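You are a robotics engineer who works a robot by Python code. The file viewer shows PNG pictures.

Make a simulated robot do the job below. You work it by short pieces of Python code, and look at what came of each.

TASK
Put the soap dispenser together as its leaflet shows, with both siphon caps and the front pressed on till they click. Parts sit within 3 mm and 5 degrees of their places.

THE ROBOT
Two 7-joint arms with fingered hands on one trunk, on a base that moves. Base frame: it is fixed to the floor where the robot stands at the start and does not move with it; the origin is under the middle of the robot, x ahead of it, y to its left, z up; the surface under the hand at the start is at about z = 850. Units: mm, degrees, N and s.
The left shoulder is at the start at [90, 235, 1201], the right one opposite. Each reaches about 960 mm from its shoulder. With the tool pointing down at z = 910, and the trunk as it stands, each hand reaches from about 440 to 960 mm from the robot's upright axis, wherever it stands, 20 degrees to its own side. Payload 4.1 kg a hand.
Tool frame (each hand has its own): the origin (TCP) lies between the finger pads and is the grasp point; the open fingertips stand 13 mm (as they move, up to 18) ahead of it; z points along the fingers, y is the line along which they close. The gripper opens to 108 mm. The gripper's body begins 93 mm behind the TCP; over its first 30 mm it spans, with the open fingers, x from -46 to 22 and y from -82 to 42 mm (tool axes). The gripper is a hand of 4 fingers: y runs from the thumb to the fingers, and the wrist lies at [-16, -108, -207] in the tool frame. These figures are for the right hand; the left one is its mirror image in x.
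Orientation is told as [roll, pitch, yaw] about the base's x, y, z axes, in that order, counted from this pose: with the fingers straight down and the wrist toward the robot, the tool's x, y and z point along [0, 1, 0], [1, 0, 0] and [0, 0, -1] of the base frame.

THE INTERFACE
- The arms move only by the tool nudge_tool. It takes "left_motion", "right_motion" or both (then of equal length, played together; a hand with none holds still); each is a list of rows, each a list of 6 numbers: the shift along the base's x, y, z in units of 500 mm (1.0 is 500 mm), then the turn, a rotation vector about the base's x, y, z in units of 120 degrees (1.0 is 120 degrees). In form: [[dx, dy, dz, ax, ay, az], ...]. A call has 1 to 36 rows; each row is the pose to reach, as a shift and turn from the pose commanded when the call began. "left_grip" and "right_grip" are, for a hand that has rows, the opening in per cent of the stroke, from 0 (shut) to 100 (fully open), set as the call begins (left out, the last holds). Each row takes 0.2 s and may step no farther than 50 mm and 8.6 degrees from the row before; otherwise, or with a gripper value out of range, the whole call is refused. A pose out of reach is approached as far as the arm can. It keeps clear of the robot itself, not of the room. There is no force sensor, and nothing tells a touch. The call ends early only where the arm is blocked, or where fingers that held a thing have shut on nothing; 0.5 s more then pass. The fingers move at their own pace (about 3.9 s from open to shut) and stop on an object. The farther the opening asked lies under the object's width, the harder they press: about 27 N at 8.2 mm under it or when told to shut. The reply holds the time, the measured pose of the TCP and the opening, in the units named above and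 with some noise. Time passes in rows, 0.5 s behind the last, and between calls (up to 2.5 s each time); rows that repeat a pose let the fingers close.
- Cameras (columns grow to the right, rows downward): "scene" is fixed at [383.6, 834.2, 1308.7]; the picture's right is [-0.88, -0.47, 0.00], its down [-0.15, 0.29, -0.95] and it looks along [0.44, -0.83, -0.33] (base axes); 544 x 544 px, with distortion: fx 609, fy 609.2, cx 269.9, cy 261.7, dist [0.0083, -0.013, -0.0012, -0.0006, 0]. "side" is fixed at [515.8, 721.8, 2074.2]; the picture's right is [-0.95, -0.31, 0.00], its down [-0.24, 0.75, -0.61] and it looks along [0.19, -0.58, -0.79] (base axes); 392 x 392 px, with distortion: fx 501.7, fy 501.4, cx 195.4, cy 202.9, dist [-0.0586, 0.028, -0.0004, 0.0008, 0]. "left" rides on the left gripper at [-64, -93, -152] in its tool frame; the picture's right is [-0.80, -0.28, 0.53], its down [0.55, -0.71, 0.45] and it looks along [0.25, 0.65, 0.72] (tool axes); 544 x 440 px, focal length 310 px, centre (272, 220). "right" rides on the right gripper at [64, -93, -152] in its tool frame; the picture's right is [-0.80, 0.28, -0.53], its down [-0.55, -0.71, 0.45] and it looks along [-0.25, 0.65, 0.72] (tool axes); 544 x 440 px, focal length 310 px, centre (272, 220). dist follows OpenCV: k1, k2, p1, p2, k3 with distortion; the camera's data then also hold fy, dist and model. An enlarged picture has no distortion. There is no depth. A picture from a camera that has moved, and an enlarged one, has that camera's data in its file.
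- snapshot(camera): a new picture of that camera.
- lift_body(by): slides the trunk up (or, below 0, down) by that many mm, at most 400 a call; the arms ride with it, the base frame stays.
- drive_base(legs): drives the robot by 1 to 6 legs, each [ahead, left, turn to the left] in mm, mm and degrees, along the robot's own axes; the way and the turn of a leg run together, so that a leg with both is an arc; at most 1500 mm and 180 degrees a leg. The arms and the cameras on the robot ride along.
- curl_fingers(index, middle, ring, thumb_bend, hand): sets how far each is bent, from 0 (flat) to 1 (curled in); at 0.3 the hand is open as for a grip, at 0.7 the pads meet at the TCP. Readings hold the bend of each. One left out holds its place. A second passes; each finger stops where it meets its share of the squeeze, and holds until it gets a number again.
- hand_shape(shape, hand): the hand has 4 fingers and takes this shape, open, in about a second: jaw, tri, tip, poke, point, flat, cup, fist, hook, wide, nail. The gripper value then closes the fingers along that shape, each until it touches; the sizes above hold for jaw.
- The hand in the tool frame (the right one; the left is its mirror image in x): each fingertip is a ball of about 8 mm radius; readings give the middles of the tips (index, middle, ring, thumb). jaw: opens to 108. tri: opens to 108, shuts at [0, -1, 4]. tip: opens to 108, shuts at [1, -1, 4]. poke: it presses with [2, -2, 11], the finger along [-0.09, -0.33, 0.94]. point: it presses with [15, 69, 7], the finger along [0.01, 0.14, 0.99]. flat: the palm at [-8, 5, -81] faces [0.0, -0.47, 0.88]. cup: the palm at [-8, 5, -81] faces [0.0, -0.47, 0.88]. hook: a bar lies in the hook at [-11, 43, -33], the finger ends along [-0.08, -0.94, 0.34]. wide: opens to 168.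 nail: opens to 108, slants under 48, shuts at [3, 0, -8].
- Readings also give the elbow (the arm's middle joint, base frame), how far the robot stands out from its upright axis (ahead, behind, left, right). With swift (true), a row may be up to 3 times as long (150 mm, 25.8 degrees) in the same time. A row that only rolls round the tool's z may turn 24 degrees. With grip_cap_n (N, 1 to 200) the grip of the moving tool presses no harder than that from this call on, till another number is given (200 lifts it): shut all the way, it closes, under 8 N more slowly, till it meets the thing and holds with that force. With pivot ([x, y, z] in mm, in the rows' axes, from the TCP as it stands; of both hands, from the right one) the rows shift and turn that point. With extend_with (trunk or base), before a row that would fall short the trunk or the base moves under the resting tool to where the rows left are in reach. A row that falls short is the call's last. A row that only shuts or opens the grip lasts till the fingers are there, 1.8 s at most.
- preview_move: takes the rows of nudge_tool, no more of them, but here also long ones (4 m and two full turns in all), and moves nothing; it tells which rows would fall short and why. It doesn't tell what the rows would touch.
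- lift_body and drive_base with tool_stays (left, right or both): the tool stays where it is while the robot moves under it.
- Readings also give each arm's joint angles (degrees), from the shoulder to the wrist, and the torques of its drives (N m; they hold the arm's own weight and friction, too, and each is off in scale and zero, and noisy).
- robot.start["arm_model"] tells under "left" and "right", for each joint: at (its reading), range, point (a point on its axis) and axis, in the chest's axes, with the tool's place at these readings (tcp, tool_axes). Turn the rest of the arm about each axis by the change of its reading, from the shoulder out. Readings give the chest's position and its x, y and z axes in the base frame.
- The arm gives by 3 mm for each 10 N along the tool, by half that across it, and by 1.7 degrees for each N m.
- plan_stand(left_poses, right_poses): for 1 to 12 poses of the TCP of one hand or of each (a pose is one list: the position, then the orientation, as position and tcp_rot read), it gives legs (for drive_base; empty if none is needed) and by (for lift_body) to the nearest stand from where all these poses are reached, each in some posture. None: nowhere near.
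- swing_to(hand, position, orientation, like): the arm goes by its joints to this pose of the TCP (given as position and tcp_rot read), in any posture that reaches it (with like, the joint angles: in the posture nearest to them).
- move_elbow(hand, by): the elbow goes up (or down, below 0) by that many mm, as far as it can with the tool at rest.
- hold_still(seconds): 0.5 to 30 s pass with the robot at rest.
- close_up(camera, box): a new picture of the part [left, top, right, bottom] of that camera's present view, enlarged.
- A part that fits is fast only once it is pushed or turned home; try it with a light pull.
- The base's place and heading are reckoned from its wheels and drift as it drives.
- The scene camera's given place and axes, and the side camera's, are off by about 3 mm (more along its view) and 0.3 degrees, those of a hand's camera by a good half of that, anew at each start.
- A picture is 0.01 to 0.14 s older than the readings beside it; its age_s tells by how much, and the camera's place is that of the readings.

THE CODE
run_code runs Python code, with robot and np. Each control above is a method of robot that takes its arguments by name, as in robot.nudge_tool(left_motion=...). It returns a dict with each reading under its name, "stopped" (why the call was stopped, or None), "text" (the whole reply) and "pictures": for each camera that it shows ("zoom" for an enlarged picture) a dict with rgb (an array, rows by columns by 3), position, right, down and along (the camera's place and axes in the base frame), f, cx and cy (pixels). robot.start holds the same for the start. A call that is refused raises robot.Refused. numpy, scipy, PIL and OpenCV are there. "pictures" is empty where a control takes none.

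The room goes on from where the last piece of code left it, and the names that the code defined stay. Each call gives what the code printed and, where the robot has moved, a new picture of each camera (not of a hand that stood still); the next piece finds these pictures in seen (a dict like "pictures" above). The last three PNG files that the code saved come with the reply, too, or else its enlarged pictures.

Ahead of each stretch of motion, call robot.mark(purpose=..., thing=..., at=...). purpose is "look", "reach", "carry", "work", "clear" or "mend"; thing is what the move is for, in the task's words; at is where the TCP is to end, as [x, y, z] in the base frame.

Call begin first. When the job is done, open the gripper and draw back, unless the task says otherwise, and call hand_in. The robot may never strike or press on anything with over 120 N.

Request:
begin()

```text
The code runs in /workdir/runs/start0.
t: 0.0
left_position: [623.7, 277.2, 1180.9]
left_tcp_rot: [0.1, 0.1, 0.0]
left_opening: 107.3
left_shape: jaw
left_bend: [0.3, 0.3, 0.3, 0.3]
left_fingertips: [[-8.9, 61.3, 3.9], [10.0, 60.4, 4.0], [27.3, 61.6, 0.7], [6.8, -61.3, 1.9]]
left_joint angles: [68.4, 69.4, -35.7, 121.5, 71.1, -96.1, 60.8]
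left_joint torques: [17.68, 8.25, 6.83, -0.97, -1.25, 0.2, -0.06]
left_elbow: [330.3, 533.1, 1224.8]
right_position: [553.7, -224.4, 1147.1]
right_tcp_rot: [0.1, 0.2, 0.0]
right_opening: 108.2
right_shape: jaw
right_bend: [0.3, 0.3, 0.3, 0.3]
right_fingertips: [[8.7, 61.1, 4.1], [-10.3, 61.7, 4.2], [-28.1, 61.8, 0.1], [-7.0, -61.3, 1.5]]
right_joint angles: [69.4, 67.7, -31.1, 115.2, -108.2, 99.5, -125.5]
right_joint torques: [18.09, 8.99, 8.25, -1.23, 0.05, -0.46, 0.01]
right_elbow: [341.4, -527.2, 1223.7]
trunk travel left (down, up): [-695.0, 245.0]
robot x, y, heading: [-1.5, 1.2, 0.2]
stands out: [706.0, 289.0, 611.0, 607.0]
chest position: [4.1, 1.3, 1187.3]
chest axes: [[1.0, 0.0, -0.004], [0.0, 1.0, -0.0001], [0.004, 0.0001, 1.0]]
at 0 s; pictures: scene, right, left, side
```

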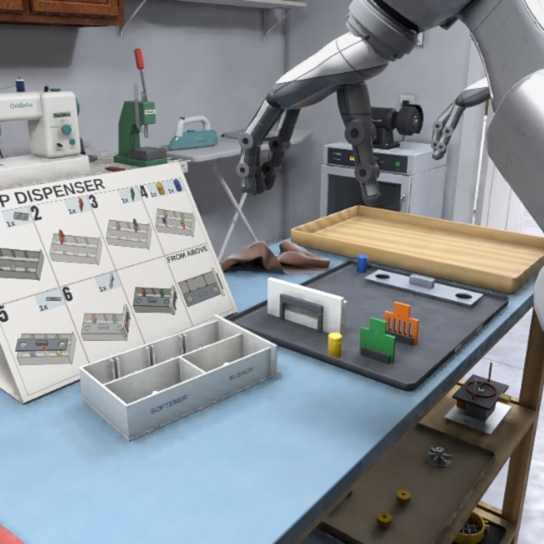

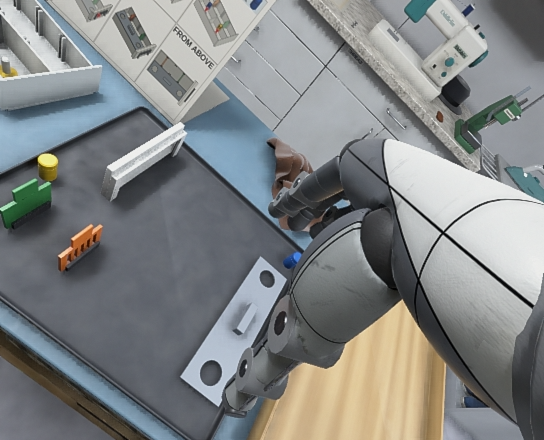

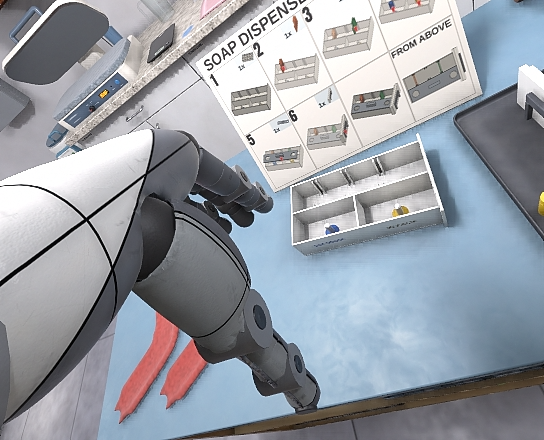

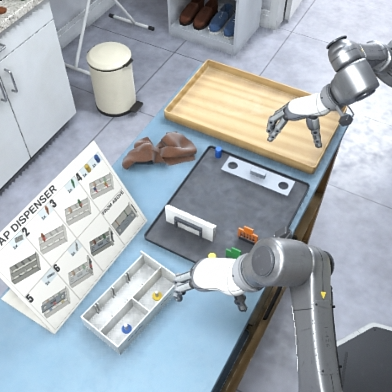

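```python
from PIL import Image
import json
def save(p,name):
    Image.fromarray(np.asarray(p['rgb']).astype(np.uint8)).save(name)
print(robot.start.keys())
for k,v in robot.start['pictures'].items():
    print(k,{a:(b if a!='rgb' else np.asarray(b).shape) for a,b in v.items()})
r=robot.close_up(camera='scene',box=[0,160,240,400]); print(r['text']); print(r['pictures']['zoom']['rgb'].shape); save(r['pictures']['zoom'],'a.png')
r=robot.close_up(camera='left',box=[190,0,490,200]); save(r['pictures']['zoom'],'b.png')
r=robot.close_up(camera='side',box=[0,140,160,340]); save(r['pictures']['zoom'],'c.png')
print(robot.start['arm_model'])
```

```text
dict_keys(['stopped', 'text', 't', 'left_position', 'left_tcp_rot', 'left_opening', 'left_shape', 'left_bend', 'left_fingertips', 'left_joint angles', 'left_joint torques', 'left_elbow', 'right_position', 'right_tcp_rot', 'right_opening', 'right_shape', 'right_bend', 'right_fingertips', 'right_joint angles', 'right_joint torques', 'right_elbow', 'trunk travel left (down, up)', 'robot x, y, heading', 'stands out', 'chest position', 'chest axes', 'pictures', 'arm_model'])
scene {'position': array([ 383.6,  834.2, 1308.7]), 'right': array([-0.8826, -0.4701,  0.    ]), 'down': array([-0.1533,  0.2878, -0.9453]), 'along': array([ 0.4444, -0.8344, -0.3261]), 'f': 609.0, 'cx': 269.9, 'cy': 261.7, 'fy': 609.2, 'dist': array([ 0.0083, -0.013 , -0.0012, -0.0006,  0.    ]), 'model': 'radial', 'age_s': 0.077, 'rgb': (544, 544, 3)}
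right {'position': array([ 461.5, -159.8, 1299.7]), 'right': array([ 0.2849, -0.7973,  0.5321]), 'down': array([-0.7057, -0.5501, -0.4466]), 'along': array([ 0.6488, -0.2482, -0.7194]), 'f': 309.7, 'cx': 272.0, 'cy': 220.0, 'age_s': 0.103, 'rgb': (440, 544, 3)}
left {'position': array([ 532.1,  211.2, 1334. ]), 'right': array([-0.2828, -0.7984, -0.5317]), 'down': array([-0.7055,  0.5486, -0.4485]), 'along': array([ 0.6497,  0.2482, -0.7184]), 'f': 309.7, 'cx': 272.0, 'cy': 220.0, 'age_s': 0.089, 'rgb': (440, 544, 3)}
side {'position': array([ 515.8,  721.8, 2074.2]), 'right': array([-0.9513, -0.3081,  0.    ]), 'down': array([-0.2445,  0.7549, -0.6085]), 'along': array([ 0.1875, -0.5789, -0.7935]), 'f': 501.7, 'cx': 195.4, 'cy': 202.9, 'fy': 501.4, 'dist': array([-0.0586,  0.028 , -0.0004,  0.0008,  0.    ]), 'model': 'radial', 'age_s': 0.073, 'rgb': (392, 392, 3)}
2.27 times; it has an f, cx and cy of its own
(544, 544, 3)
{'left': {'at': [68.45, 69.4, -35.67, 121.46, 71.15, -96.1, 60.76], 'range': [[-66.0, 170.0], [-23.0, 147.0], [-147.0, 147.0], [2.0, 144.0], [-164.0, 164.0], [-115.0, 115.0], [-172.0, 172.0]], 'point': [[65.2, 165.6, 0.6], [85.4, 235.1, 13.8], [150.8, 329.5, 16.2], [326.4, 533.4, 36.2], [387.6, 455.4, 84.4], [504.9, 292.4, 204.1], [538.3, 292.4, 160.4]], 'axis': [[0.0012, -0.9553, -0.2956], [0.3638, -0.2749, 0.89], [-0.5698, -0.8215, -0.0208], [0.3865, -0.2455, -0.889], [-0.3213, 0.8677, -0.3793], [-0.6932, -0.4884, -0.53], [-0.6074, -0.0001, 0.7944]], 'slides': [False, False, False, False, False, False, False], 'tcp': [614.6, 276.3, -2.1], 'tool_axes': [[0.0001, 1.0, 0.0002], [1.0, -0.0001, 0.007], [0.007, 0.0002, -1.0]]}, 'right': {'at': [69.36, 67.68, -31.07, 115.24, -108.15, 99.51, -125.5], 'range': [[-66.0, 170.0], [-23.0, 147.0], [-147.0, 147.0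], [2.0, 144.0], [-164.0, 164.0], [-115.0, 115.0], [-172.0, 172.0]], 'point': [[65.2, -165.7, 0.6], [85.5, -235.2, 14.1], [153.9, -327.4, 15.9], [334.6, -526.7, 37.2], [398.1, -458.0, 95.5], [435.5, -239.9, 170.9], [468.9, -239.8, 127.2]], 'axis': [[-0.0012, -0.9554, 0.2955], [-0.3489, -0.2765, -0.8954], [0.5953, -0.8034, 0.0161], [-0.4399, -0.309, 0.8432], [0.3545, 0.803, 0.4792], [-0.647, 0.5806, -0.4942], [0.6072, 0.0003, -0.7946]], 'slides': [False, False, False, False, False, False, False], 'tcp': [545.1, -223.6, -35.4], 'tool_axes': [[-0.0003, 1.0, 0.0002], [1.0, 0.0003, 0.0068], [0.0068, 0.0002, -1.0]]}}
at 0 s; pictures: a.png, b.png, c.png
```

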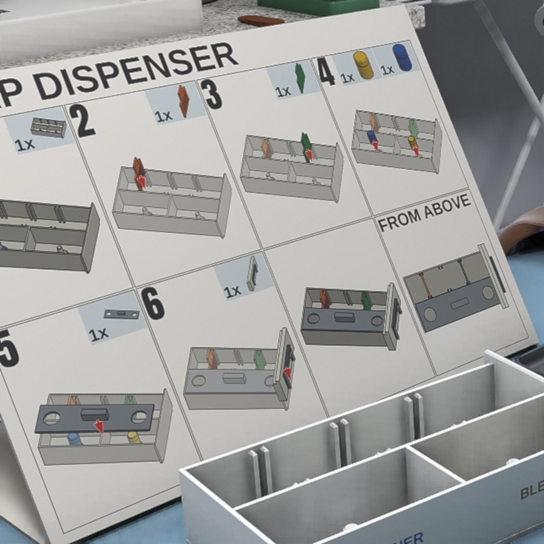

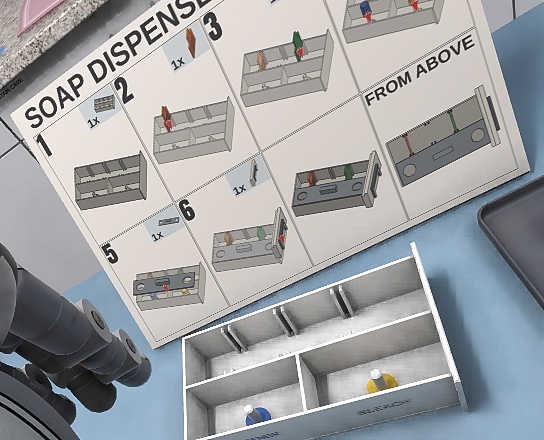

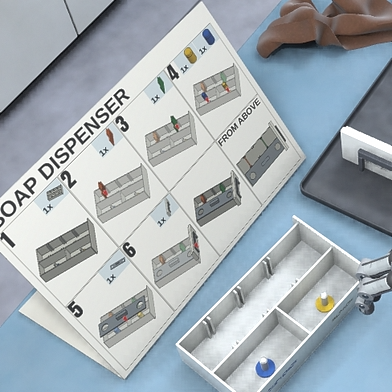

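```python
def zoom(cam,box,name=None,up=1):
    r=robot.close_up(camera=cam,box=[int(b) for b in box]); p=r['pictures']['zoom']
    if name:
        im=Image.fromarray(np.asarray(p['rgb']).astype(np.uint8))
        if up!=1: im=im.resize((int(im.width*up),int(im.height*up)),Image.LANCZOS)
        im.save(name)
    return p
def montage(ps,name,cols=2):
    ims=[Image.fromarray(np.asarray(p['rgb']).astype(np.uint8)) for p in ps]
    w=max(i.width for i in ims);h=max(i.height for i in ims)
    rows=(len(ims)+cols-1)//cols
    M=Image.new('RGB',(w*cols,h*rows))
    for k,i in enumerate(ims): M.paste(i,((k%cols)*w,(k//cols)*h))
    M.save(name)
montage([zoom('scene',b) for b in ([30,195,120,285],[85,185,175,275],[135,170,225,260],[0,290,90,380])],'a.png')
montage([zoom('scene',b) for b in ([60,265,150,355],[110,255,200,345],[155,240,245,330],[0,200,90,290])],'b.png')
montage([zoom('right',b) for b in ([130,30,230,110],[90,0,190,80],[165,0,265,80],[50,0,150,80])],'c.png')
```

```text
at 0 s; pictures: a.png, b.png, c.png
```

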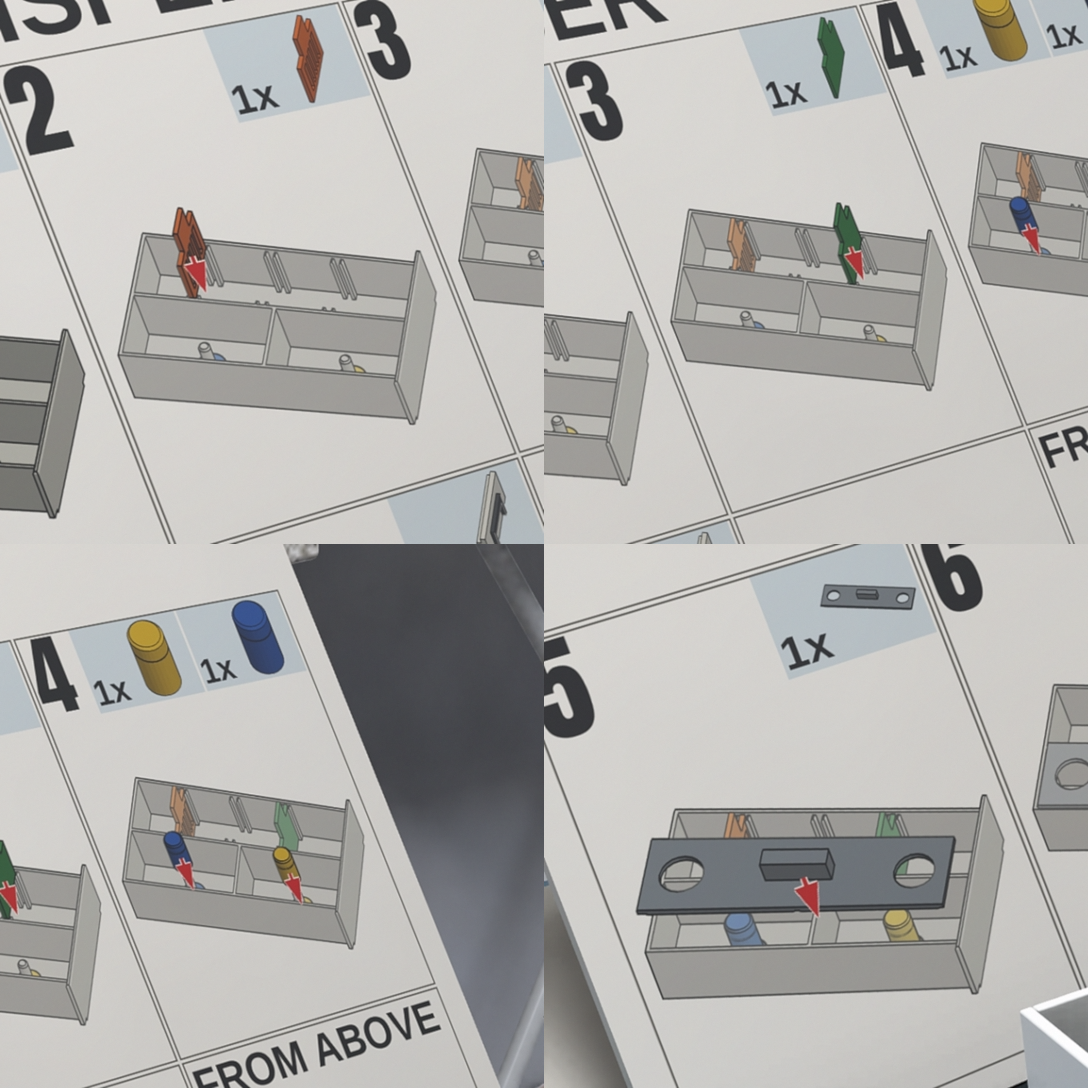

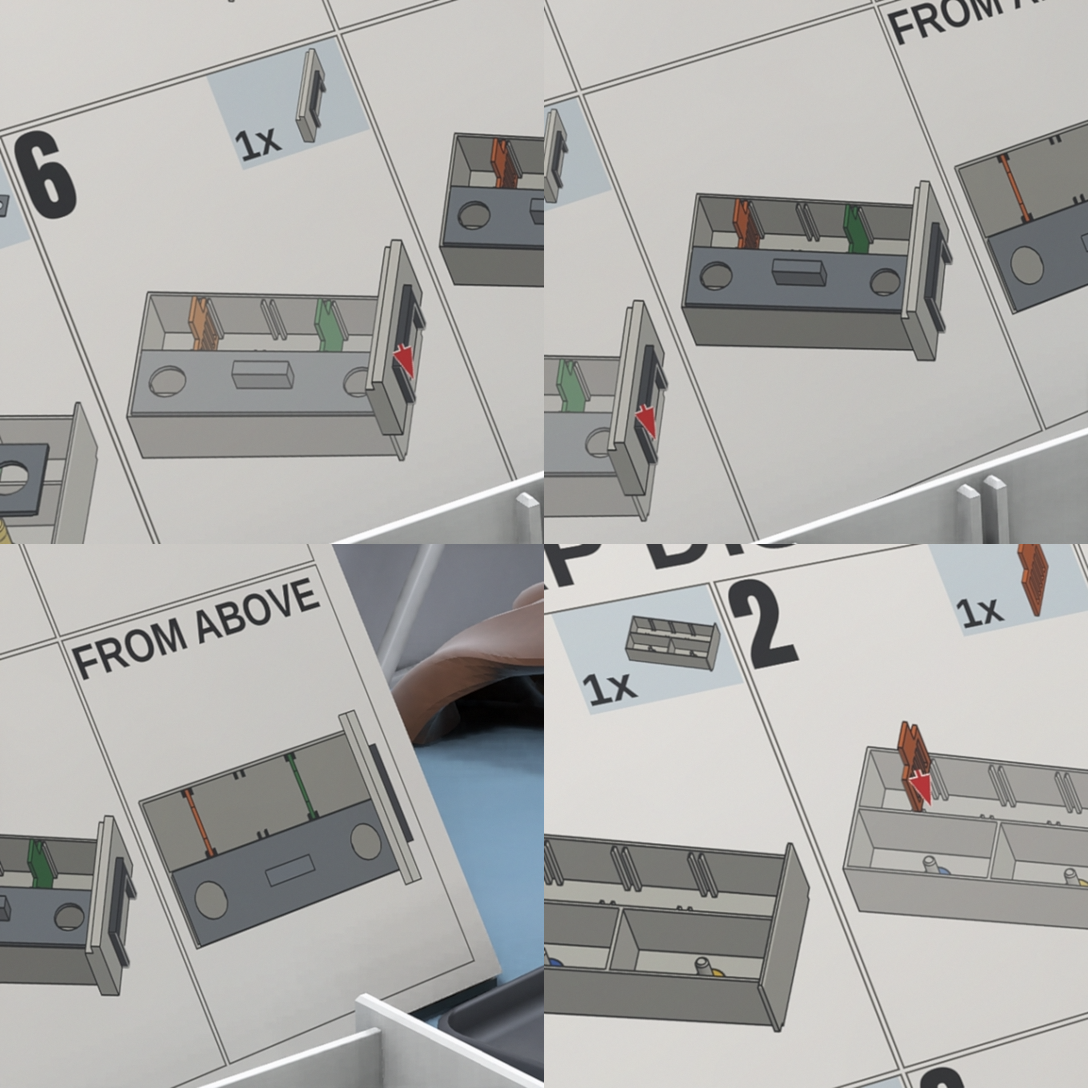

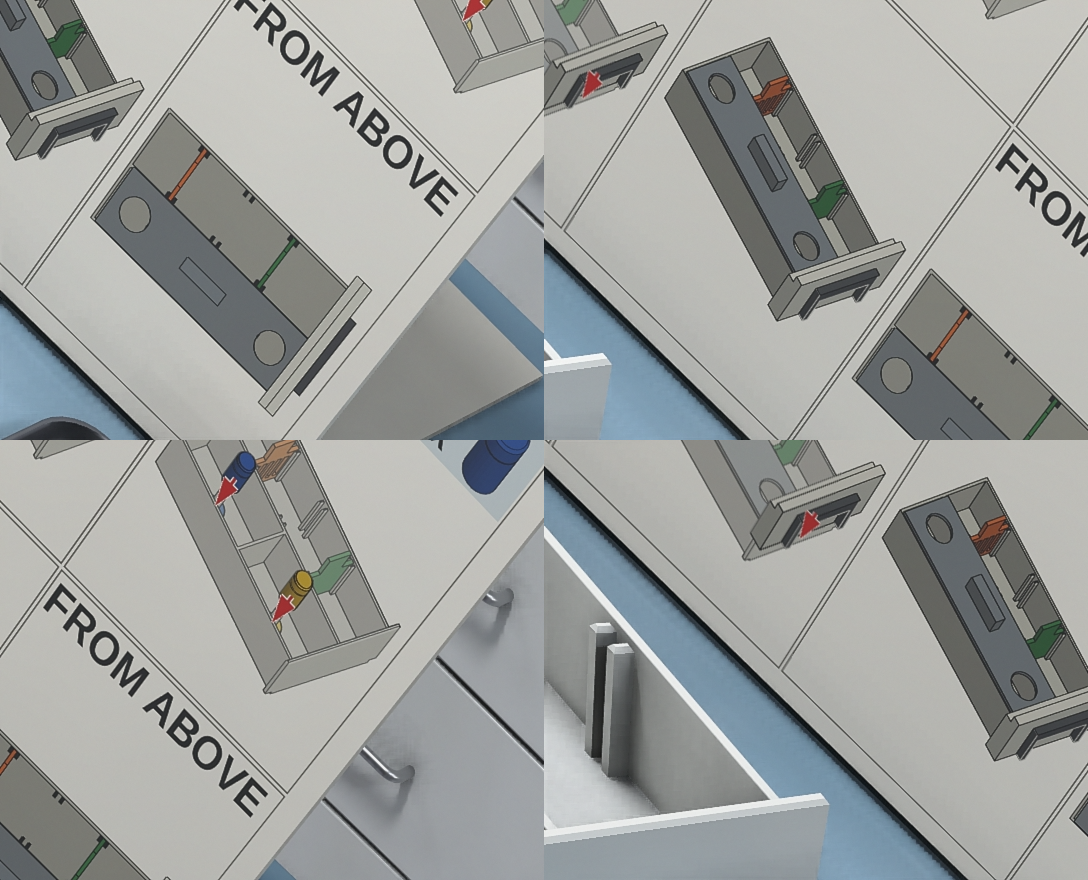

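```python
Z={}
Z['s_front']=zoom('scene',[260,260,355,355]); Z['s_div']=zoom('scene',[335,285,425,375]); Z['s_cov']=zoom('scene',[350,220,490,360]); Z['s_body']=zoom('scene',[70,270,290,490])
montage([Z[k] for k in ['s_front','s_div','s_cov','s_body']],'a.png')
Z['r_front']=zoom('right',[90,115,200,204]); Z['r_div']=zoom('right',[0,145,150,275]); Z['r_cov']=zoom('right',[150,245,350,410]); Z['r_body']=zoom('right',[0,0,140,115])
montage([Z[k] for k in ['r_front','r_div','r_cov','r_body']],'b.png')
Z['d_front']=zoom('side',[155,190,225,260]); Z['d_div']=zoom('side',[200,210,266,276]); Z['d_cov']=zoom('side',[205,130,300,225]); Z['d_body']=zoom('side',[75,245,190,360])
montage([Z[k] for k in ['d_front','d_div','d_cov','d_body']],'c.png')
```

```text
at 0 s; pictures: a.png, b.png, c.png
```

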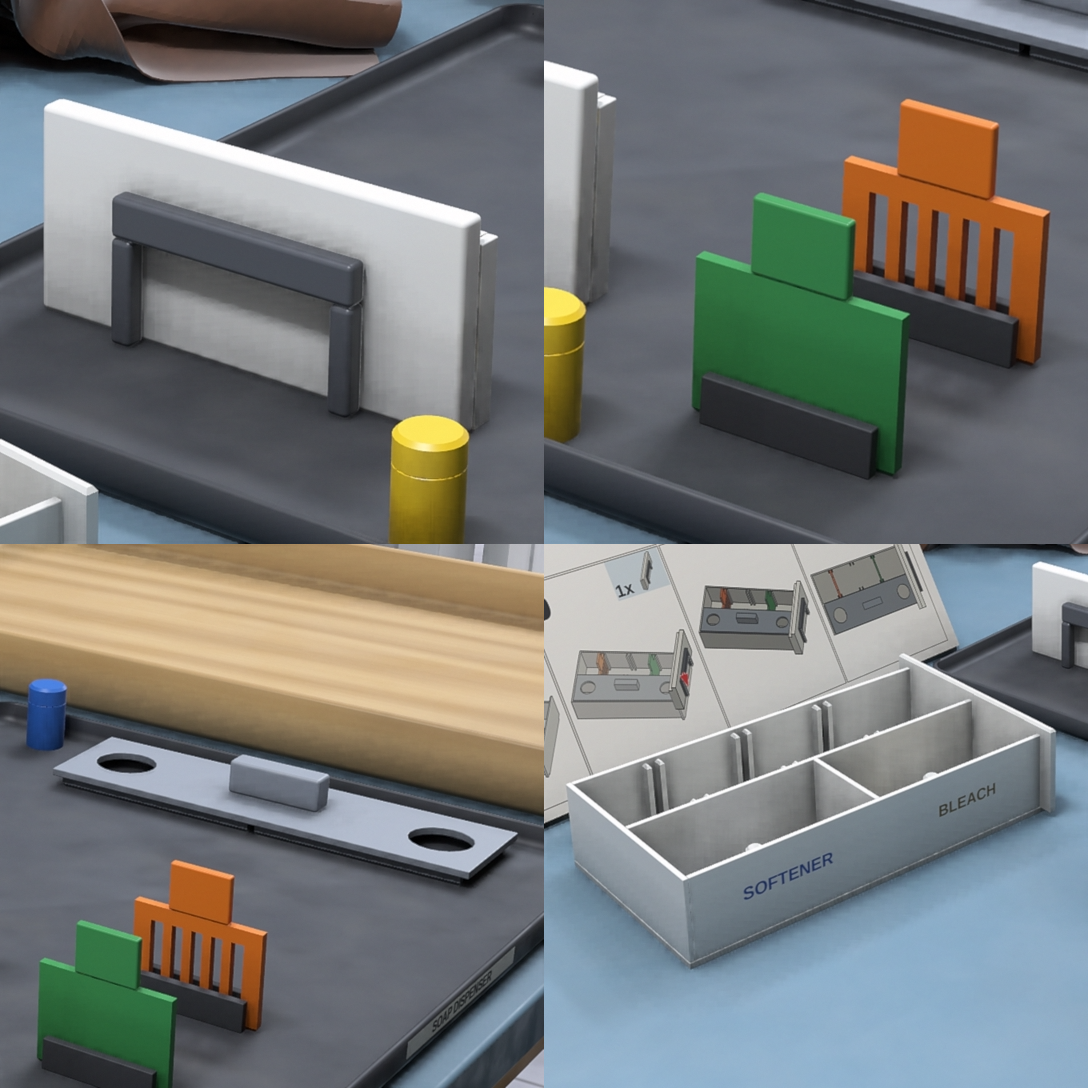

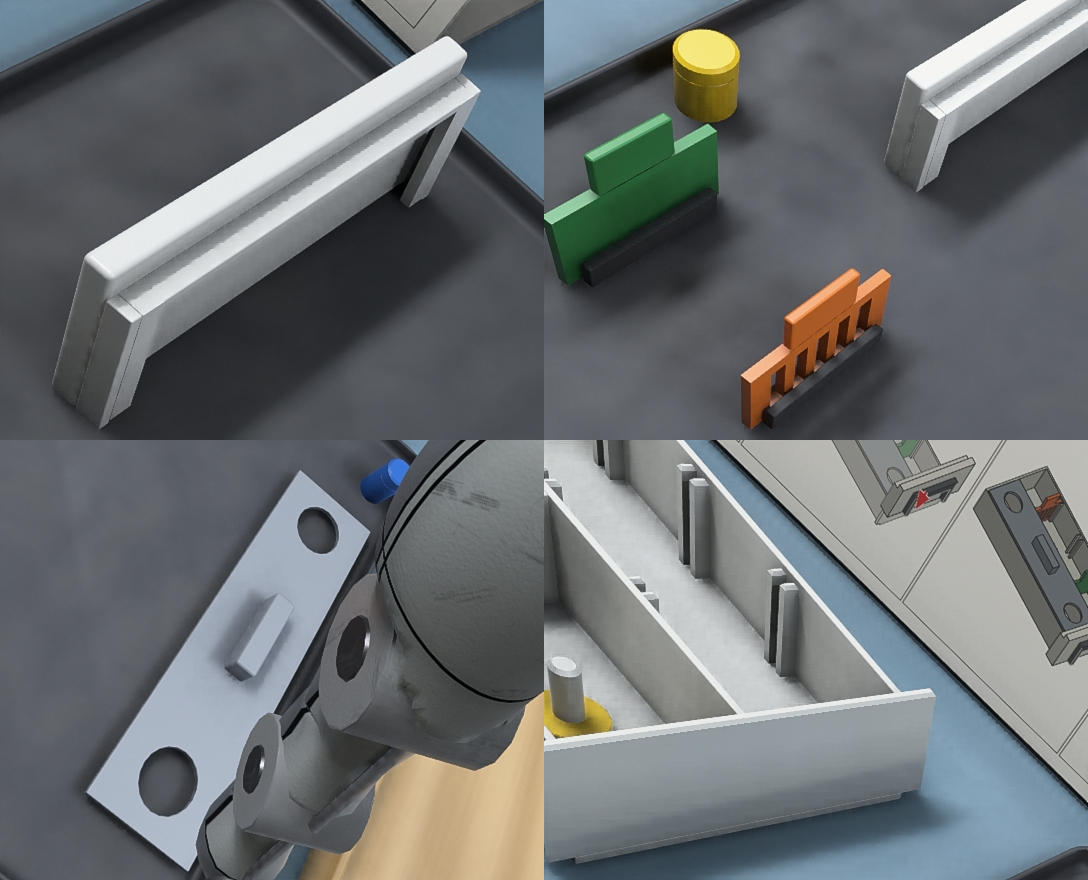

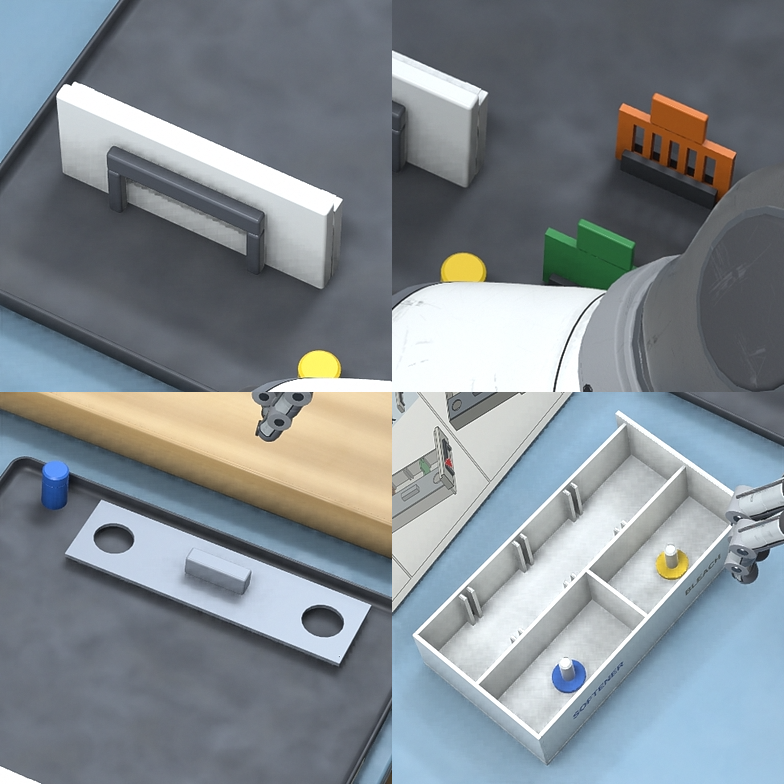

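```python
import cv2
from scipy.spatial.transform import Rotation as Rot
from scipy.optimize import least_squares
print({a:b for a,b in Z['s_body'].items() if a!='rgb'})
def ray(p,u,v):
    x=(u-p['cx'])/p['f']; y=(v-p['cy'])/p.get('fy',p['f'])
    if p.get('dist') is not None and np.any(np.asarray(p['dist'])!=0):
        K=np.array([[p['f'],0,p['cx']],[0,p.get('fy',p['f']),p['cy']],[0,0,1.]])
        x,y=cv2.undistortPoints(np.array([[[u,v]]],float),K,np.asarray(p['dist'],float))[0,0]
    d=np.array(p['along'])+x*np.array(p['right'])+y*np.array(p['down'])
    return np.array(p['position'],float),d/np.linalg.norm(d)
def proj(p,X):
    X=np.asarray(X,float); d=X-np.array(p['position'])
    z=d@np.array(p['along']); x=d@np.array(p['right'])/z; y=d@np.array(p['down'])/z
    if p.get('dist') is not None:
        k1,k2,p1,p2,k3=p['dist']; r2=x*x+y*y; s=1+k1*r2+k2*r2*r2+k3*r2**3
        x,y=x*s+2*p1*x*y+p2*(r2+2*x*x), y*s+p1*(r2+2*y*y)+2*p2*x*y
    return np.stack([p['cx']+p['f']*x,p['cy']+p.get('fy',p['f'])*y],-1)
def onz(p,u,v,z):
    o,d=ray(p,u,v); return o+d*(z-o[2])/d[2]
def tri(*obs):
    A=np.zeros((3,3));b=np.zeros(3);rs=[]
    for p,u,v in obs:
        o,d=ray(p,u,v); M=np.eye(3)-np.outer(d,d); A+=M;b+=M@o;rs.append((o,M))
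    X=np.linalg.solve(A,b)
    return X.round(1),[round(float(np.linalg.norm(M@(X-o))),1) for o,M in rs]
np.set_printoptions(suppress=True,precision=2,linewidth=150)
Z['l_body']=zoom('left',[280,125,455,266],'a.png',2)
Z['s_bodyA']=zoom('scene',[70,330,190,450]);Z['s_bodyB']=zoom('scene',[165,295,285,415])
montage([Z['s_bodyA'],Z['s_bodyB']],'b.png')
Image.fromarray(Z['d_body']['rgb']).resize((392*3,392*3),Image.LANCZOS).save('c.png')
```

```text
{'position': array([ 383.6,  834.2, 1308.7]), 'right': array([-0.8826, -0.4701,  0.    ]), 'down': array([-0.1533,  0.2878, -0.9453]), 'along': array([ 0.4444, -0.8344, -0.3261]), 'f': 1505.7, 'cx': 493.8, 'cy': -20.7, 'age_s': 0.077}
at 0 s; pictures: a.png, b.png, c.png
```

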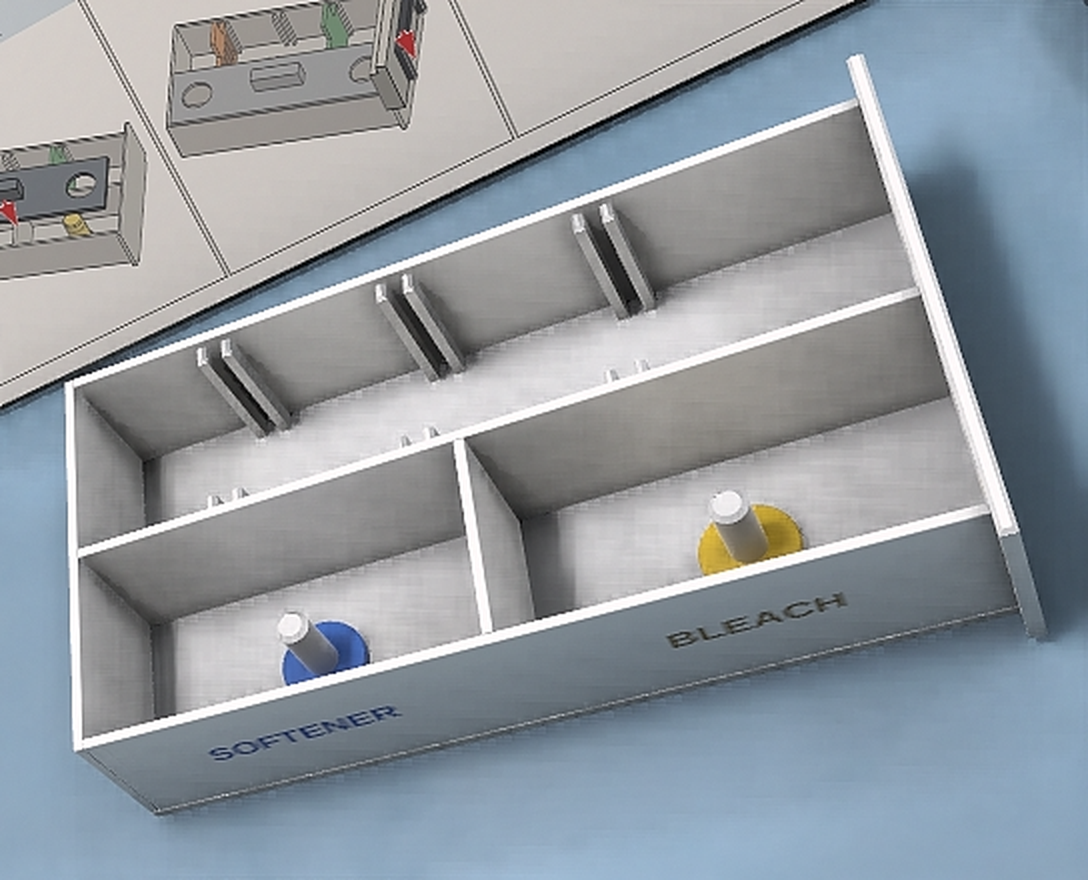

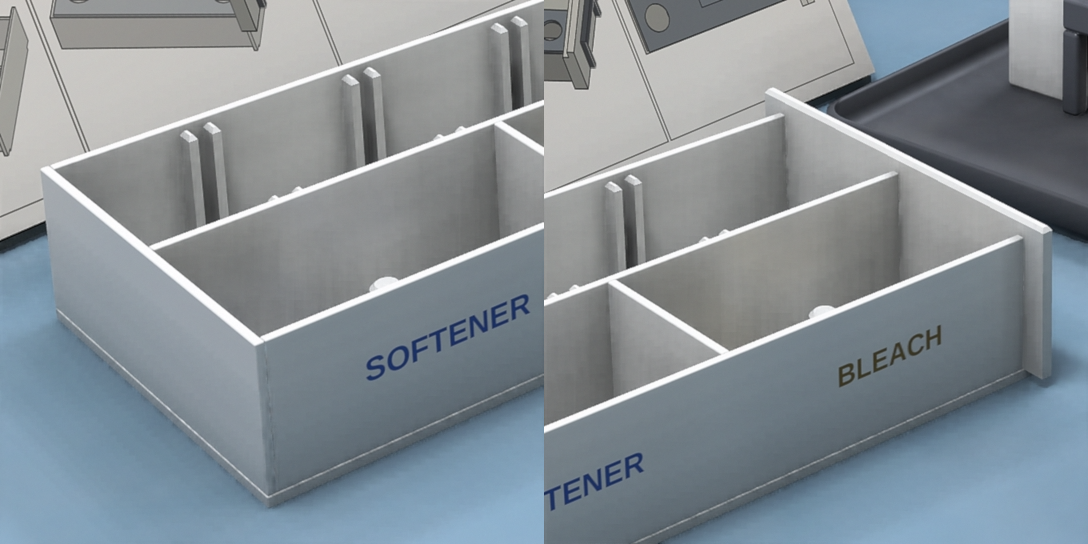

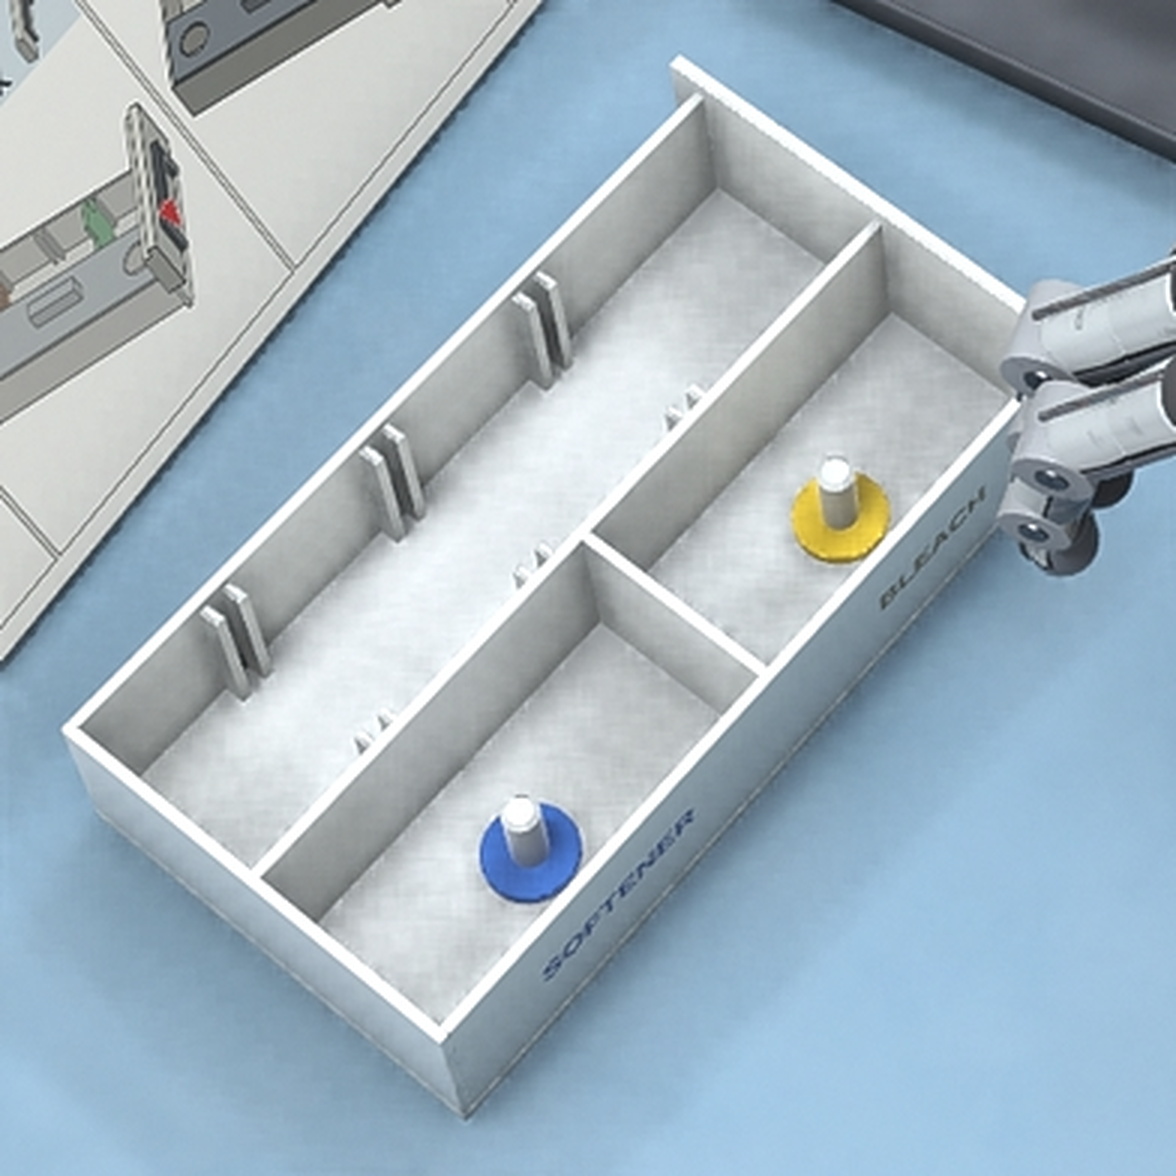

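```python
L=lambda u,v:(Z['l_body'],u/2,v/2)
D=lambda u,v:(Z['d_body'],u/3,v/3)
SA=lambda u,v:(Z['s_bodyA'],u,v)
SB=lambda u,v:(Z['s_bodyB'],u-544,v)
RB=lambda u,v:(Z['r_body'],u-544,v-440)
P={
'rear far top':[L(65,383),D(63,731),SA(41,169)],
'rear near top':[L(75,751),D(445,1041),SA(260,345)],
'rear near bot':[L(156,815),D(467,1118),SA(269,508)],
'front far walltop in':[L(858,105),D(704,100),SB(783,116),RB(895,694)],
'mid wall front (near edge)':[L(919,295),D(882,228),SB(897,175),RB(735,713)],
'near wall front outer':[L(990,513),SB(1023,238)],
'flange far top in':[L(848,58),D(671,66),SB(765,93)],
'flange near top in':[L(1002,534),SB(1043,234)],
'T junction':[L(459,437),D(584,536),SA(498,121),SB(613,279)],
'post blue':[L(292,626),D(520,812)],
'post yellow':[L(727,505),D(836,470),RB(563,664)],
'slot1 far a':[L(202,354),D(212,614),SA(188,135)],
'slot1 far b':[L(226,345),D(236,592),SA(212,127)],
'slot3 far a':[L(578,219),D(524,298),SB(613,186),RB(776,572)],
'slot3 far b':[L(607,209),D(547,277),SB(633,179),RB(789,587)],
}
for k,o in P.items(): print(k,*tri(*o))
SF=lambda u,v:(Z['s_front'],u,v); SD=lambda u,v:(Z['s_div'],u-544,v); SC=lambda u,v:(Z['s_cov'],u,v-544)
RF=lambda u,v:(Z['r_front'],u,v); RD=lambda u,v:(Z['r_div'],u-544,v); RC=lambda u,v:(Z['r_cov'],u,v-440)
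DF=lambda u,v:(Z['d_front'],u,v); DD=lambda u,v:(Z['d_div'],u-392,v); DC=lambda u,v:(Z['d_cov'],u,v-392)
Q={
'or tab far':[SD(905,101),RD(856,271),DD(655,95)],
'or tab near':[SD(996,124),RD(788,318),DD(707,116)],
'or sh far':[SD(848,158),RD(888,271),DD(621,104)],
'or sh near':[SD(1047,211),RD(746,377),DD(735,151)],
'or bot near':[SD(1037,362),RD(749,427)],
'gr tab far':[SD(758,194),RD(669,116),DD(581,221)],
'gr tab near':[SD(852,220),RD(588,156),DD(634,242)],
'gr sh far':[SD(700,253),RD(714,126),DD(547,230)],
'gr sh near':[SD(907,316),RD(546,220)],
'yellow top':[SF(430,432),RD(706,49),DF(319,364)],
'blue top':[SC(47,684),RC(396,469),DC(56,469)],
'front top far':[SF(53,103),RF(457,46),DF(63,89)],
'front top near':[SF(474,217),RF(95,267),DF(328,208)],
'cover c1':[SC(53,770),RC(300,471),DC(65,555)],
'cover c2':[SC(111,738),RC(369,533),DC(103,501)],
'cover c3':[SC(471,873),RC(86,794),DC(339,662)],
'cover c4':[SC(517,832),DC(371,606)],
'hole1':[SC(127,763),RC(318,530),DC(113,538)],
'hole2':[SC(441,839),RC(168,781),DC(322,621)],
}
for k,o in Q.items(): print(k,*tri(*o))
```

```text
rear far top [962.4 299.6 901.3] [5.6, 5.1, 3.2]
rear near top [840.2 344.1 900.9] [5.2, 5.0, 2.5]
rear near bot [841.6 344.2 848.9] [5.2, 5.3, 2.8]
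front far walltop in [876.5  80.6 901.3] [6.4, 3.7, 3.8, 3.3]
mid wall front (near edge) [816.7 103.  901.4] [6.2, 3.6, 3.7, 3.2]
near wall front outer [764.  119.8 896.1] [1.3, 1.3]
flange far top in [889.5  73.7 904.9] [5.4, 5.1, 3.2]
flange near top in [755.6 121.9 900.5] [1.4, 1.4]
T junction [860.  209.2 899.3] [5.0, 5.2, 1.6, 1.2]
post blue [847.6 276.5 887.5] [4.0, 4.0]
post yellow [806.7 163.  881.7] [5.7, 2.5, 3.4]
slot1 far a [941.7 258.  898.2] [5.4, 5.2, 3.2]
slot1 far b [938.6 250.5 898.4] [5.6, 5.3, 3.2]
slot3 far a [900.6 149.9 897.2] [6.8, 3.7, 3.2, 4.3]
slot3 far b [897.6 142.3 897.3] [6.7, 4.1, 3.4, 4.1]
or tab far [635.5 -84.2 918.5] [3.2, 0.4, 2.9]
or tab near [608.9 -79.  919.4] [3.1, 0.5, 3.0]
or sh far [651.7 -88.6 896.9] [3.1, 0.5, 3.0]
or sh near [593.  -77.9 898. ] [3.3, 0.8, 3.2]
or bot near [594.3 -79.9 850.1] [1.5, 1.5]
gr tab far [650.2  -5.9 918.4] [3.3, 0.5, 2.9]
gr tab near [623.6  -1.  919.4] [3.3, 0.8, 2.9]
gr sh far [666.3  -9.7 896.8] [3.1, 0.3, 2.9]
gr sh near [608.7   2.  895.9] [1.7, 1.7]
yellow top [698.6  16.9 886.4] [3.4, 1.3, 3.1]
blue top [ 795.1 -373.4  888.4] [3.7, 1.9, 4.8]
front top far [868.  -81.3 920. ] [4.0, 1.1, 3.6]
front top near [715.1 -52.7 920.7] [2.9, 1.4, 2.0]
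cover c1 [ 770.  -317.6  859. ] [3.4, 0.1, 3.5]
cover c2 [ 757.6 -380.7  859.6] [4.2, 0.3, 4.4]
cover c3 [ 543.5 -277.1  859.6] [2.7, 0.9, 2.9]
cover c4 [ 532.2 -339.7  860. ] [3.2, 3.2]
hole1 [ 738.  -344.7  860. ] [2.9, 0.6, 3.2]
hole2 [ 564.5 -312.8  860. ] [3.0, 0.4, 3.1]
at 0 s; pictures: none, as the robot has not moved
```

```python
for i in range(4):
    r=robot.snapshot(camera='right'); p=r['pictures']['right']; print(p['position'],p['along']*1000,[k for k in r.keys()][:8])
for k in Z: Z[k]['cam']={'s':'scene','d':'side','r':'right','l':'left'}[k[0]]; print(k,Z[k]['position'],Z[k]['along']*1000)
CAMS=['scene','side','right','left']
CORR={c:np.zeros(6) for c in CAMS}
def cor(p,c=None):
    c=CORR[p['cam']] if c is None else c
    R=np.array([p['right'],p['down'],p['along']]).T
    U,_,Vt=np.linalg.svd(R); R=U@Vt
    R2=R@Rot.from_rotvec(np.radians(c[3:])).as_matrix()
    q=dict(p); q['position']=np.array(p['position'])+R@c[:3]; q['right'],q['down'],q['along']=R2.T
    return q
SIG={'scene':[3,3,5,.3,.3,.3],'side':[3,3,5,.3,.3,.3],'right':[1.8,1.8,2.5,.2,.2,.2],'left':[1.8,1.8,2.5,.2,.2,.2]}
ALL={**P,**Q}
def BA(ALL):
    names=list(ALL)
    X0=np.array([tri(*ALL[n])[0] for n in names])
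    def res(x):
        C={c:x[6*i:6*i+6] for i,c in enumerate(CAMS)}; X=x[24:].reshape(-1,3); r=[]
        cache={}
        for n,Xi in zip(names,X):
            for p,u,v in ALL[n]:
                if id(p) not in cache: cache[id(p)]=cor(p,C[p['cam']])
                r+=list((proj(cache[id(p)],Xi)-[u,v])/1.2)
        for c in CAMS: r+=list(C[c]/np.array(SIG[c]))
        return np.array(r)
    s=least_squares(res,np.r_[np.zeros(24),X0.ravel()],loss='soft_l1',f_scale=2)
    return {c:s.x[6*i:6*i+6] for i,c in enumerate(CAMS)},s
C,s=BA(ALL); CORR.update(C); print(C)
def T(*obs): return tri(*[(cor(p),u,v) for p,u,v in obs])
for k,o in ALL.items(): print(k,*T(*o))
zoom('scene',[220,20,420,220],'a.png',1.5); zoom('side',[255,60,355,160],'b.png',2); zoom('scene',[410,70,510,170],'c.png',1)
```

```text
[ 461.5 -159.8 1299.7] [ 648.8 -248.2 -719.4] ['stopped', 'text', 'taken', 'pictures']
[ 461.5 -159.8 1299.7] [ 648.8 -248.2 -719.4] ['stopped', 'text', 'taken', 'pictures']
[ 461.5 -159.8 1299.7] [ 648.8 -248.2 -719.4] ['stopped', 'text', 'taken', 'pictures']
[ 461.5 -159.8 1299.7] [ 648.8 -248.2 -719.4] ['stopped', 'text', 'taken', 'pictures']
s_front [ 383.6  834.2 1308.7] [ 444.4 -834.4 -326.1]
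s_div [ 383.6  834.2 1308.7] [ 444.4 -834.4 -326.1]
s_cov [ 383.6  834.2 1308.7] [ 444.4 -834.4 -326.1]
s_body [ 383.6  834.2 1308.7] [ 444.4 -834.4 -326.1]
r_front [ 461.5 -159.8 1299.7] [ 648.8 -248.2 -719.4]
r_div [ 461.5 -159.8 1299.7] [ 648.8 -248.2 -719.4]
r_cov [ 461.5 -159.8 1299.7] [ 648.8 -248.2 -719.4]
r_body [ 461.5 -159.8 1299.7] [ 648.8 -248.2 -719.4]
d_front [ 515.8  721.8 2074.2] [ 187.5 -578.9 -793.5]
d_div [ 515.8  721.8 2074.2] [ 187.5 -578.9 -793.5]
d_cov [ 515.8  721.8 2074.2] [ 187.5 -578.9 -793.5]
d_body [ 515.8  721.8 2074.2] [ 187.5 -578.9 -793.5]
l_body [ 532.1  211.2 1334. ] [ 649.7  248.2 -718.4]
s_bodyA [ 383.6  834.2 1308.7] [ 444.4 -834.4 -326.1]
s_bodyB [ 383.6  834.2 1308.7] [ 444.4 -834.4 -326.1]
{'scene': array([-0.01, -0.86,  2.32,  0.12,  0.13, -0.  ]), 'side': array([-0.63, -0.5 , -0.49,  0.02, -0.13,  0.07]), 'right': array([ 1.77, -0.87, -1.66,  0.13,  0.09,  0.23]), 'left': array([ 0.66,  2.71,  2.55, -0.31,  0.01, -0.03])}
rear far top [960.8 300.4 902.7] [0.1, 0.3, 0.2]
rear near top [838.7 344.7 902.9] [0.2, 0.1, 0.3]
rear near bot [839.9 344.9 851.3] [0.2, 0.2, 0.2]
front far walltop in [876.4  81.7 903.3] [0.4, 0.3, 0.5, 0.6]
mid wall front (near edge) [816.6 104.2 903.7] [0.7, 0.2, 0.7, 0.8]
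near wall front outer [757.6 125.1 902.7] [0.0, 0.0]
flange far top in [887.7  76.  907.1] [0.1, 0.1, 0.1]
flange near top in [749.4 127.1 907. ] [0.1, 0.1]
T junction [857.4 210.8 902.9] [0.2, 0.8, 0.1, 0.5]
post blue [850.3 277.6 881.2] [0.1, 0.1]
post yellow [808.6 164.9 881.4] [0.8, 0.6, 0.3]
slot1 far a [940.  259.1 899.9] [0.2, 0.1, 0.2]
slot1 far b [937.  251.6 900. ] [0.2, 0.3, 0.1]
slot3 far a [900.3 150.9 899.4] [0.4, 0.1, 0.2, 0.5]
slot3 far b [897.3 143.2 899.4] [0.6, 0.3, 0.3, 0.5]
or tab far [636.9 -83.9 921.3] [0.2, 0.3, 0.4]
or tab near [610.3 -78.6 922.1] [0.1, 0.1, 0.1]
or sh far [653.1 -88.2 899.8] [0.2, 0.2, 0.1]
or sh near [594.4 -77.4 900.8] [0.4, 0.3, 0.6]
or bot near [594.3 -80.1 854.4] [0.1, 0.1]
gr tab far [651.6  -5.6 921.2] [0.4, 0.4, 0.7]
gr tab near [625.1  -0.5 922.2] [0.2, 0.2, 0.3]
gr sh far [667.8  -9.3 899.8] [0.2, 0.4, 0.5]
gr sh near [608.8   1.5 899.9] [0.1, 0.1]
yellow top [700.   17.2 889.5] [0.4, 0.5, 0.8]
blue top [ 795.8 -373.2  891.6] [0.6, 1.2, 1.7]
front top far [869.2 -81.4 923.2] [0.4, 0.1, 0.4]
front top near [716.4 -52.5 923.6] [0.8, 0.7, 1.0]
cover c1 [ 770.9 -317.3  862.2] [0.1, 0.7, 0.8]
cover c2 [ 758.4 -380.2  862.9] [0.8, 0.4, 0.9]
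cover c3 [ 544.7 -276.1  862.7] [0.5, 0.4, 0.8]
cover c4 [ 533.2 -336.   864.7] [0.0, 0.0]
hole1 [ 738.9 -344.2  863.2] [0.6, 0.1, 0.5]
hole2 [ 565.6 -311.8  863.2] [0.3, 0.3, 0.5]
at 0 s; pictures: a.png, b.png, c.png
```

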